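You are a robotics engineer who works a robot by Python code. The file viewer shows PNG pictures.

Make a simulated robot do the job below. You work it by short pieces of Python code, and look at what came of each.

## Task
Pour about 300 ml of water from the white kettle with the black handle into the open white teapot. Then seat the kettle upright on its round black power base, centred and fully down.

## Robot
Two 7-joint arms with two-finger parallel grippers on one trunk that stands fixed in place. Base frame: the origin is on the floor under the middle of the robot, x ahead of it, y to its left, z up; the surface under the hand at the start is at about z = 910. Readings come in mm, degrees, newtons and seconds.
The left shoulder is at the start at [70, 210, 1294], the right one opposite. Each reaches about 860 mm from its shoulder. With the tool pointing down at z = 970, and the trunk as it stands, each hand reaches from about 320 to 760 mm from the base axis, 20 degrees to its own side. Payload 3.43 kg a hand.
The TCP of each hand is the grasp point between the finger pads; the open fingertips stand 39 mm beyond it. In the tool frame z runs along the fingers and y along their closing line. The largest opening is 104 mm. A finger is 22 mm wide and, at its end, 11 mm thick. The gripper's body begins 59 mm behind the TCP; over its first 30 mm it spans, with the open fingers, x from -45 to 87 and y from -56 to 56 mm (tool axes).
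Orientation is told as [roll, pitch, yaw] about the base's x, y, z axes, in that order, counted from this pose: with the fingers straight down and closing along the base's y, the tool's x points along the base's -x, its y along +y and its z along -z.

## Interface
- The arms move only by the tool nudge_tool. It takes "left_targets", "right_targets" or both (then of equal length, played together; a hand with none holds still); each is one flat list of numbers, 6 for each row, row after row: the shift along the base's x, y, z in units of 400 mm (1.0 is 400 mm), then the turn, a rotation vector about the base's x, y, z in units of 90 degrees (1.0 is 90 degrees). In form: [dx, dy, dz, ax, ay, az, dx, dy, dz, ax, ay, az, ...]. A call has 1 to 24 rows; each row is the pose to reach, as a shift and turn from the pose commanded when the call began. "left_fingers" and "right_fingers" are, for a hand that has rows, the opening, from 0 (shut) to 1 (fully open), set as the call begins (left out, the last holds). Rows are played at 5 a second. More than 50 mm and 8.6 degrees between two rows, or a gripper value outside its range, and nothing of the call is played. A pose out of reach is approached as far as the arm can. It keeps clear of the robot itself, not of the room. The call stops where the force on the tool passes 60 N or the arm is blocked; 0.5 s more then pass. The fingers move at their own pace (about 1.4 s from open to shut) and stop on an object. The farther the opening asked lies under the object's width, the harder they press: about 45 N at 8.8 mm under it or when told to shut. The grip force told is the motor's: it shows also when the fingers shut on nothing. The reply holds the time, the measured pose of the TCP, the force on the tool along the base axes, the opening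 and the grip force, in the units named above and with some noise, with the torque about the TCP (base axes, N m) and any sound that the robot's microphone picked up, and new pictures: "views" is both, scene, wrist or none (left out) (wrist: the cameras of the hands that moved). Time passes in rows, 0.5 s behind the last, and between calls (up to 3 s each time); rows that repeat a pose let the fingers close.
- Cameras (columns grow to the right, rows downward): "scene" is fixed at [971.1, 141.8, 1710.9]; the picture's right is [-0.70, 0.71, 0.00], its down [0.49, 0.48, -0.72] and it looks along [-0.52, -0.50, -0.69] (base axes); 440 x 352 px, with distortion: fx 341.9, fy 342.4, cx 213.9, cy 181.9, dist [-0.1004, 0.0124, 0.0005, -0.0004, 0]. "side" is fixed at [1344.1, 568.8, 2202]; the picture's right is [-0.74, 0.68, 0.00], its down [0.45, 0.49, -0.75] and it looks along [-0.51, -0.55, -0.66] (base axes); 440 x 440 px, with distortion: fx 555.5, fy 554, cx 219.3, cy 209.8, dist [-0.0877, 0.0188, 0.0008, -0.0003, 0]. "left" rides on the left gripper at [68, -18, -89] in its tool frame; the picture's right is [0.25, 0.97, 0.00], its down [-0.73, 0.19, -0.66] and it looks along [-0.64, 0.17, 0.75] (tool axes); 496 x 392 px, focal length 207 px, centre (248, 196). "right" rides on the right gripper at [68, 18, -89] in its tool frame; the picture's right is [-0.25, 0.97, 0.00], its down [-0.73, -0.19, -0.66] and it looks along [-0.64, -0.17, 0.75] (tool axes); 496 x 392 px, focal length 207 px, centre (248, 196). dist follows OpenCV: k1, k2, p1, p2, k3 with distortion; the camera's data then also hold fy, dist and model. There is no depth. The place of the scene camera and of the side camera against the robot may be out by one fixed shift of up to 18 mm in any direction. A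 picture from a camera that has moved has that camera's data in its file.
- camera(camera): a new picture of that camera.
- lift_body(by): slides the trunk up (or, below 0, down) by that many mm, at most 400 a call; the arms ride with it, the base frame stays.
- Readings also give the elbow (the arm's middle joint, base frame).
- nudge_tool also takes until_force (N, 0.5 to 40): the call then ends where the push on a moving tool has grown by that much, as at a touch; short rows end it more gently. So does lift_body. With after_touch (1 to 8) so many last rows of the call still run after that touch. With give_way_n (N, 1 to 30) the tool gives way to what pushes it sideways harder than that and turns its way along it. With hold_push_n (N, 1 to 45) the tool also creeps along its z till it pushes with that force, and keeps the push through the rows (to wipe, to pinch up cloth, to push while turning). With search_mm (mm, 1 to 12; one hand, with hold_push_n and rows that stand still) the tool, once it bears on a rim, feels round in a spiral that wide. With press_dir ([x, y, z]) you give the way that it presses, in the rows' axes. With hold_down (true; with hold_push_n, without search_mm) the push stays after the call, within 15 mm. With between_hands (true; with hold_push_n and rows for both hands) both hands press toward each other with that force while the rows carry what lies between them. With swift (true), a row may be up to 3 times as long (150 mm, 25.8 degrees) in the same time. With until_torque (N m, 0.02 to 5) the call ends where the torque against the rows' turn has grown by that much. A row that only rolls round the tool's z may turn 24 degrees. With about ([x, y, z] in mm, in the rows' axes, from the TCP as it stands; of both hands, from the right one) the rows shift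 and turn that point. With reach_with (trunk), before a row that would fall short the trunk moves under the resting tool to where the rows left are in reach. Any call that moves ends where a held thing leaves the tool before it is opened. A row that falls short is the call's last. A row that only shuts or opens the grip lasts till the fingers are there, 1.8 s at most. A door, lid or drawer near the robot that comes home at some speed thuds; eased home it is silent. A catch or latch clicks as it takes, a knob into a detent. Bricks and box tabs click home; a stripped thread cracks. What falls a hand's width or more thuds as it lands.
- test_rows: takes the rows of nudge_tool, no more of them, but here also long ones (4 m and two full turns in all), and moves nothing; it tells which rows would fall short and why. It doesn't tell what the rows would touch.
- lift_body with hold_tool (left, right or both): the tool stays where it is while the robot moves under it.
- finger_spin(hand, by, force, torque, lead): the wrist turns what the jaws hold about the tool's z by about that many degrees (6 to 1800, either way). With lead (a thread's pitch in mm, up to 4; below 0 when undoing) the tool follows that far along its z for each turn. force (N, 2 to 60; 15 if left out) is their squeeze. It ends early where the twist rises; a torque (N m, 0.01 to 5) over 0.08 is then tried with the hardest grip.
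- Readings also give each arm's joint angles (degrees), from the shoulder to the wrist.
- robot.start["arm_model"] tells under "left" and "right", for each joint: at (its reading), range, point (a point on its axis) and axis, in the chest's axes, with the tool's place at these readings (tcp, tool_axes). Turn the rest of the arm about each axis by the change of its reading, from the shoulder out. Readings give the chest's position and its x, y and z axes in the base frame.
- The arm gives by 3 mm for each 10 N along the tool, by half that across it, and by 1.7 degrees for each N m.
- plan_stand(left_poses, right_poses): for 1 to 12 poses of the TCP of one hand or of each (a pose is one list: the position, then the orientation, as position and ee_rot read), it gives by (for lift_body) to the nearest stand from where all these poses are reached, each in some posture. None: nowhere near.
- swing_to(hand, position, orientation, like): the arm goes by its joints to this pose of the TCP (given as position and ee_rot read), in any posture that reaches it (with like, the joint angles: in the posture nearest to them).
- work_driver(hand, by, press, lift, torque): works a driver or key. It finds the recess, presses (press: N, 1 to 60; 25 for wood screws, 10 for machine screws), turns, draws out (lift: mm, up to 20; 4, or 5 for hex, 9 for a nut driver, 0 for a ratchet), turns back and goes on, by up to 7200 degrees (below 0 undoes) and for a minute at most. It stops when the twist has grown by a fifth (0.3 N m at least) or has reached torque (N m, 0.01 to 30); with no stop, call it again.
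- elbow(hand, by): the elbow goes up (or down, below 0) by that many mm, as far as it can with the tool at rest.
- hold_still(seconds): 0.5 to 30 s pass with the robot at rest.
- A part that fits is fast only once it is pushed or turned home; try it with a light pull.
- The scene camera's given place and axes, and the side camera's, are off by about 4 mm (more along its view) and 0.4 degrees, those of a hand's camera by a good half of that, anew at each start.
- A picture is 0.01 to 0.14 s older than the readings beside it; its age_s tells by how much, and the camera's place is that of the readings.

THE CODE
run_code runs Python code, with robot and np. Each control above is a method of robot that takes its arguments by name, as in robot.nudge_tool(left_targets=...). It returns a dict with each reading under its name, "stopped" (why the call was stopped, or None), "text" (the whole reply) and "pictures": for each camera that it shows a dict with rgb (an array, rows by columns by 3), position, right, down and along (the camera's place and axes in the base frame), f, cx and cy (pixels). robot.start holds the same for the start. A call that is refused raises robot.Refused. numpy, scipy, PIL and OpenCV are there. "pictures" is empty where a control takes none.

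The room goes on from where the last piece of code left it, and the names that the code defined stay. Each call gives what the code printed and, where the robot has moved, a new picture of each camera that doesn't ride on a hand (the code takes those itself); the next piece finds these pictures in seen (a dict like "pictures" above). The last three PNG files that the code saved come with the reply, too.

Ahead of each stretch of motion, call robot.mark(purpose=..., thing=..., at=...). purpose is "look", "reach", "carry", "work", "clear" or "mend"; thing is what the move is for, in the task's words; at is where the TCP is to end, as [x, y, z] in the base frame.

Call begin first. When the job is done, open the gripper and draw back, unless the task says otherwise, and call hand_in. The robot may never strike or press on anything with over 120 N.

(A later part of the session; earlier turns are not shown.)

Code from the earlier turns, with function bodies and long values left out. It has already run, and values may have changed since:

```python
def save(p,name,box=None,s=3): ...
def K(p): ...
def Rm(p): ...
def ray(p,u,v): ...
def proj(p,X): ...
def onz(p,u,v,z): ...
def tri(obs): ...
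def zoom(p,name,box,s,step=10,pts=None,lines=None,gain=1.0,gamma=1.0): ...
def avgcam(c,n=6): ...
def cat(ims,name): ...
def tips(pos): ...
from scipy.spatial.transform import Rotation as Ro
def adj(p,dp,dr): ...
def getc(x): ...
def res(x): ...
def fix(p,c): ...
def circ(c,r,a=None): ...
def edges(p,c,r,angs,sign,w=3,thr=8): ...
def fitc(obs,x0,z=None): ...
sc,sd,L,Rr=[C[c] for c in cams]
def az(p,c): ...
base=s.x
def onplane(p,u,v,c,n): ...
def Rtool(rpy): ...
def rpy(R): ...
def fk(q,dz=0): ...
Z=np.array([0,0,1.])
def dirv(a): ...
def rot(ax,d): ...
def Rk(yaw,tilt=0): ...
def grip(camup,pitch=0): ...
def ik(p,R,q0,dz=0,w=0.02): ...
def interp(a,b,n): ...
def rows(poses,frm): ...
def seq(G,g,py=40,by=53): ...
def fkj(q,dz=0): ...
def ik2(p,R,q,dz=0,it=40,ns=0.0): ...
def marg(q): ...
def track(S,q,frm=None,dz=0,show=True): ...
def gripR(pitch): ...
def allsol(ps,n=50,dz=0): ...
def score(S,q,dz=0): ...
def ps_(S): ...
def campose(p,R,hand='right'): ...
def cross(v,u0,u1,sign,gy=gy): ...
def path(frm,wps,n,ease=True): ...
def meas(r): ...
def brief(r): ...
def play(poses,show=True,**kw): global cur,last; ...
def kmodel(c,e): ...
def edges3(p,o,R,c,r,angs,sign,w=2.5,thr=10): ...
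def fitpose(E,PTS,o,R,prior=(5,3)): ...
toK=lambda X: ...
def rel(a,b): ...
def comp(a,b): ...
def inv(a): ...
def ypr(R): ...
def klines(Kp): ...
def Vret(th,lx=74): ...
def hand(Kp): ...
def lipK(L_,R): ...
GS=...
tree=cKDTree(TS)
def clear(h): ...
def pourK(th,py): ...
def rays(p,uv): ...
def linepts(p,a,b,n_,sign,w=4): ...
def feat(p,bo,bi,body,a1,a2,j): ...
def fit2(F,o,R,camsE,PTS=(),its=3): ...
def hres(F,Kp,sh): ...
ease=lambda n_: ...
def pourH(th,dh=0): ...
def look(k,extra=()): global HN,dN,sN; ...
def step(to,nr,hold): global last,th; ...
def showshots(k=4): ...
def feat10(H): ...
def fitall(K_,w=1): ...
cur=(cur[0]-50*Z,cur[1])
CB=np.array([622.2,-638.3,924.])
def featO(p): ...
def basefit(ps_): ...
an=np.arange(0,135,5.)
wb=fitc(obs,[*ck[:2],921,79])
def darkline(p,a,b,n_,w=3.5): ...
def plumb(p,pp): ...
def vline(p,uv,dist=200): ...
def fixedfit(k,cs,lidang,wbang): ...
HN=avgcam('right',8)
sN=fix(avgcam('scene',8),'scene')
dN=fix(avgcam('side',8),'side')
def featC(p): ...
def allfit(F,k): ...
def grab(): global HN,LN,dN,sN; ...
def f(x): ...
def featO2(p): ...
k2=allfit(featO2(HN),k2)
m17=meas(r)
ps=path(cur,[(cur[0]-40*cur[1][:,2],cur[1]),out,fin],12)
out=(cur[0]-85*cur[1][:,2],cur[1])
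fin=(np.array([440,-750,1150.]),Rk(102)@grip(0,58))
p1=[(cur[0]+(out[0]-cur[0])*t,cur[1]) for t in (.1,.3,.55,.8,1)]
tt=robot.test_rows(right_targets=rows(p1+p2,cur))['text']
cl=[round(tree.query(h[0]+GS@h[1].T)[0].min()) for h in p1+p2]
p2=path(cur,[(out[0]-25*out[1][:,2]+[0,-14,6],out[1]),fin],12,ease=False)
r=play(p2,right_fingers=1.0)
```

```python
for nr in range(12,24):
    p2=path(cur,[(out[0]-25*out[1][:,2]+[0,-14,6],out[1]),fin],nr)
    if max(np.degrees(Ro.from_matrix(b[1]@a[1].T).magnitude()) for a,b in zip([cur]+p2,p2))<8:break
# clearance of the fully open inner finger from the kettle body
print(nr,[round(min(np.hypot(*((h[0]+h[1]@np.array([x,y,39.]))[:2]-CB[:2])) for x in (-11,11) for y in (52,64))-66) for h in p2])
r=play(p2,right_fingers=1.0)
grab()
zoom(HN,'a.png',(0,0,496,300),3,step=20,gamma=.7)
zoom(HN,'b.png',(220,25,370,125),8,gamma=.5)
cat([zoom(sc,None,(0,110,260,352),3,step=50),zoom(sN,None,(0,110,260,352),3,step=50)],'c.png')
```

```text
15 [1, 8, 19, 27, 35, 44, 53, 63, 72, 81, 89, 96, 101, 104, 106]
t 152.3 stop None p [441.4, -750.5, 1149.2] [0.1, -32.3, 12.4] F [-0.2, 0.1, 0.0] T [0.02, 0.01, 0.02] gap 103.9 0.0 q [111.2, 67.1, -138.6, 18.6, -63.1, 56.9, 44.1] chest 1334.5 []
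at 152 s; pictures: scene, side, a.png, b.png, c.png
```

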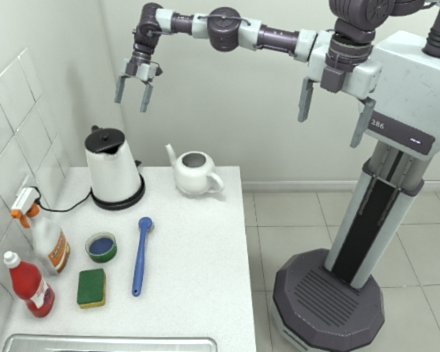

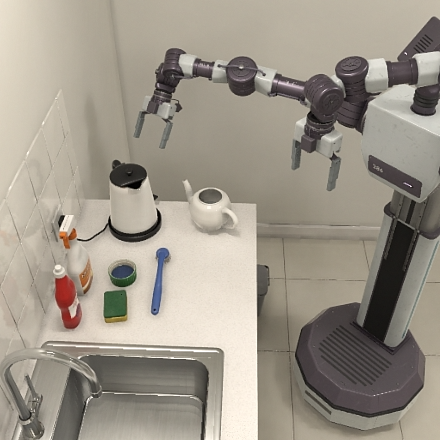

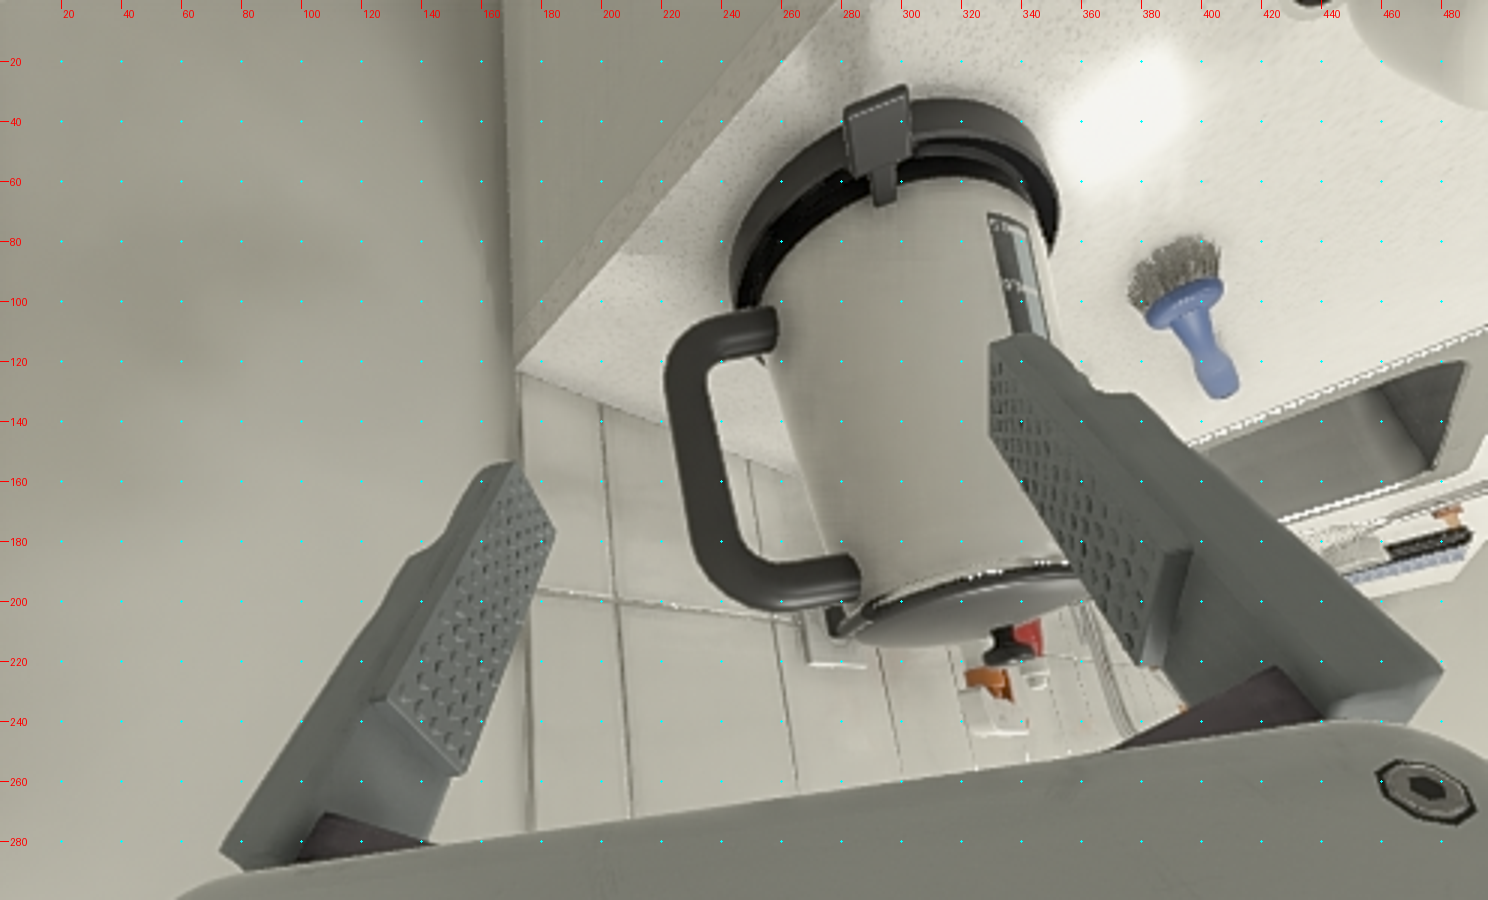

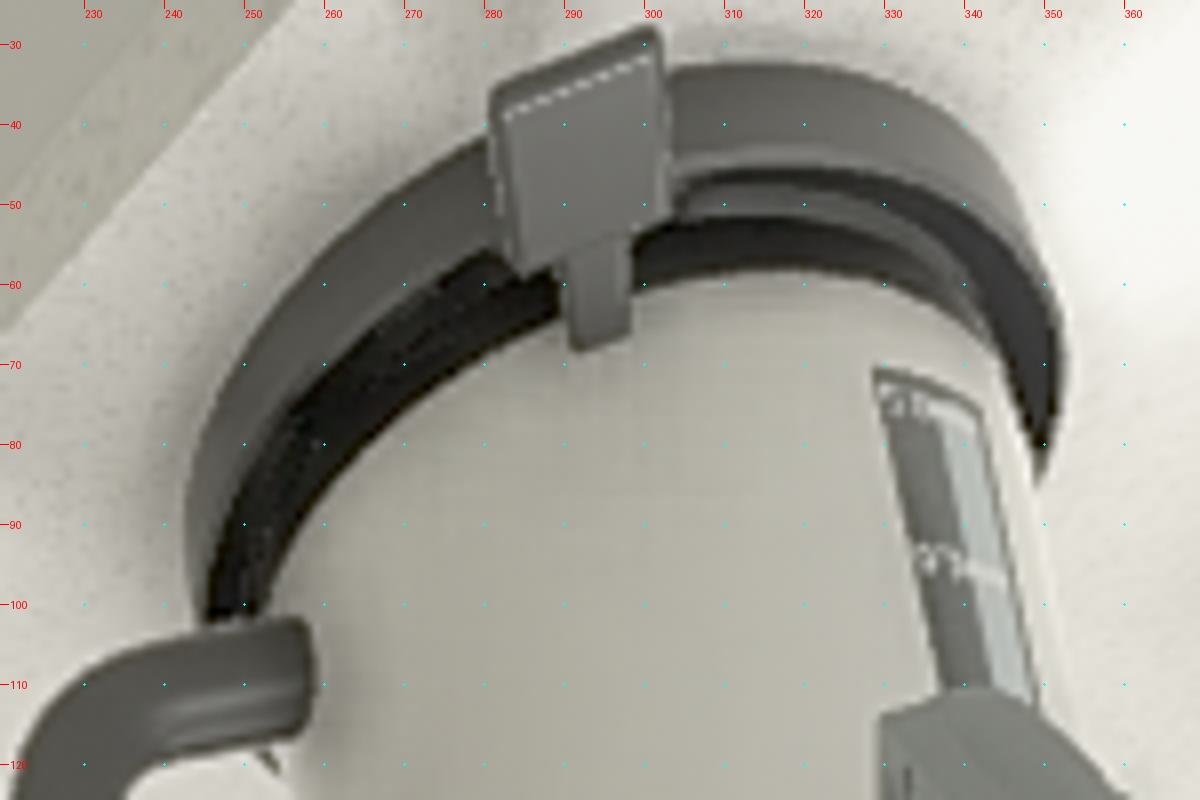

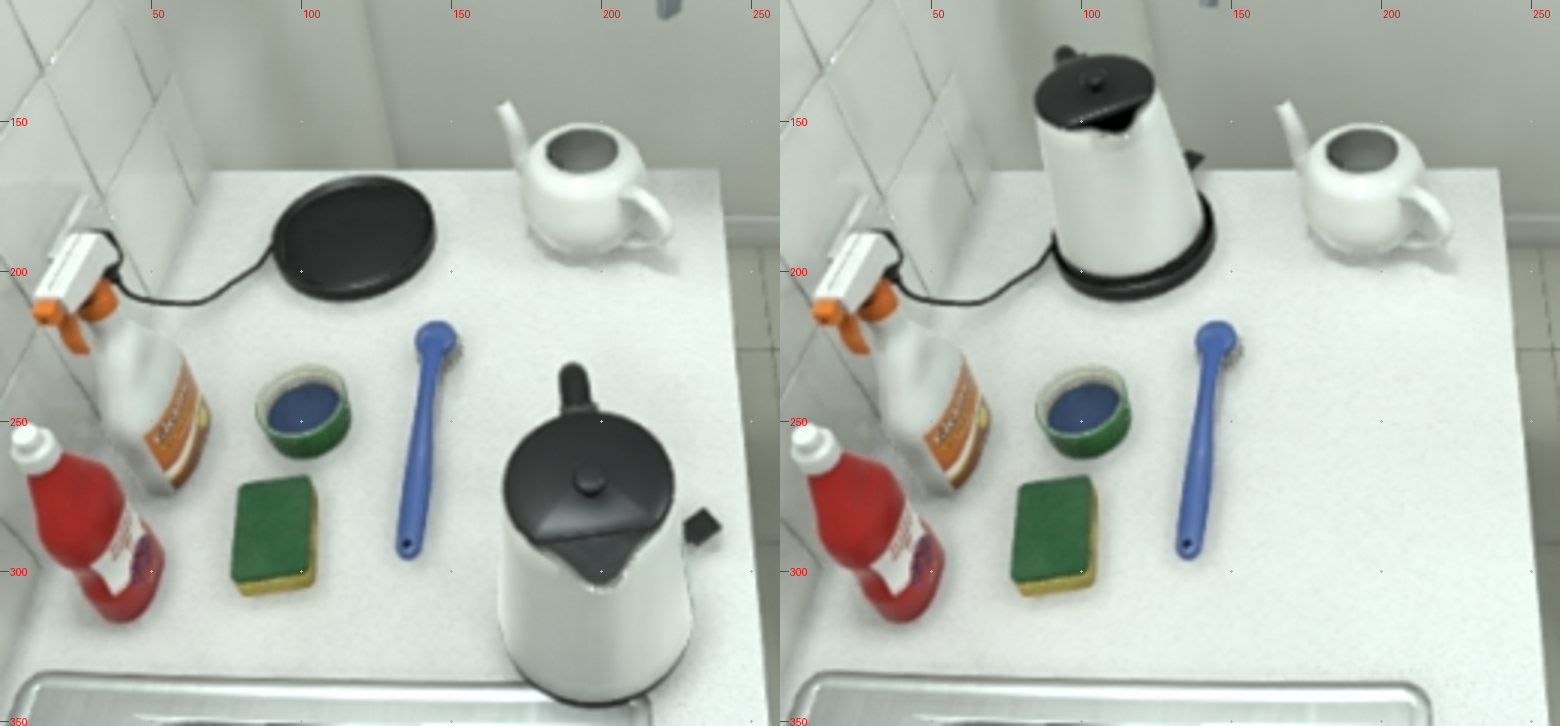

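```python
c0=np.array([*base[:2],909.])
obs=[(sN,edges(sN,c0,89.5,an,1,w=2)),(dN,edges(dN,c0,89.5,an,1,w=2)),(HN,edges(HN,c0,89.5,np.r_[135:180:3.,215:265:3],1,w=4))]
bf=fitc(obs,[*c0,89.5]);print('base foot',bf)
c1=np.array([622.,-639,940])
obs=[(p,edges(p,c1,78.5,a_,-1,w=w_)) for p,a_,w_ in ((sN,np.arange(-5,135,5.),2),(dN,np.arange(-10,130,5.),2),(HN,np.r_[140:185:3.,212:255:3],4))]
kf=fitc(obs,[*c1,78.5]);print('kettle line',kf,'start',wb)
for a_,b_ in (((256.5,124),(275,182)),((345,72),(352,108))):
    pp=linepts(HN,a_,b_,14,0,2.5);o,d=rays(HN,pp);nn=np.linalg.svd(d)[2][2];nn*=np.sign(nn[2]);print('outline elev',np.degrees(np.arcsin(nn[2])),np.degrees(np.arctan2(nn[1],nn[0])),((d@nn)*207).std())
kk,_=fixedfit((np.array([622,-639.3,924.3]),Rk(78,2)),[sN,dN],np.r_[52:105:4.,225:308:4],np.r_[-70:40:4.]);print(kk[0],ypr(kk[1]))
zoom(HN,'a.png',(210,20,380,230),5,gamma=.55,lines=klines(kk)+[circ(bf[0],bf[0][3]),circ(kf[0],kf[0][3])])
```

```text
base foot (array([ 621.83, -636.1 ,  911.82,   90.25]), np.float64(0.747135416029758))
kettle line (array([ 624.19, -635.14,  943.06,   79.75]), np.float64(0.5739676943797128)) start (array([ 730.48, -134.7 ,  925.29,   78.35]), np.float64(0.31100107157038237))
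outline elev 7.144295373047921 -76.25756466044747 0.23579148789071647
outline elev 10.720666011545399 118.29817549609422 0.7157513834971505
[ 621.78 -640.3   923.2 ] [76.97  2.22  0.62]
at 152 s; pictures: a.png
```

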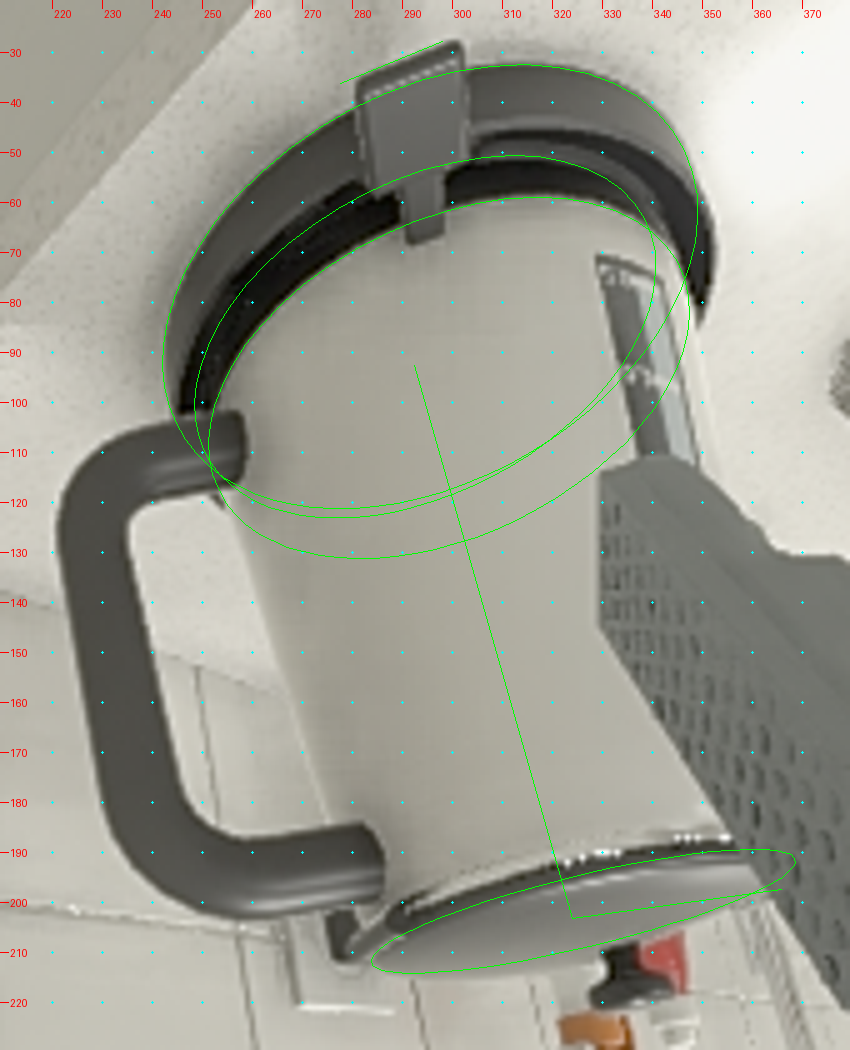

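Request:
hand_in()

```text
Handed in.
```

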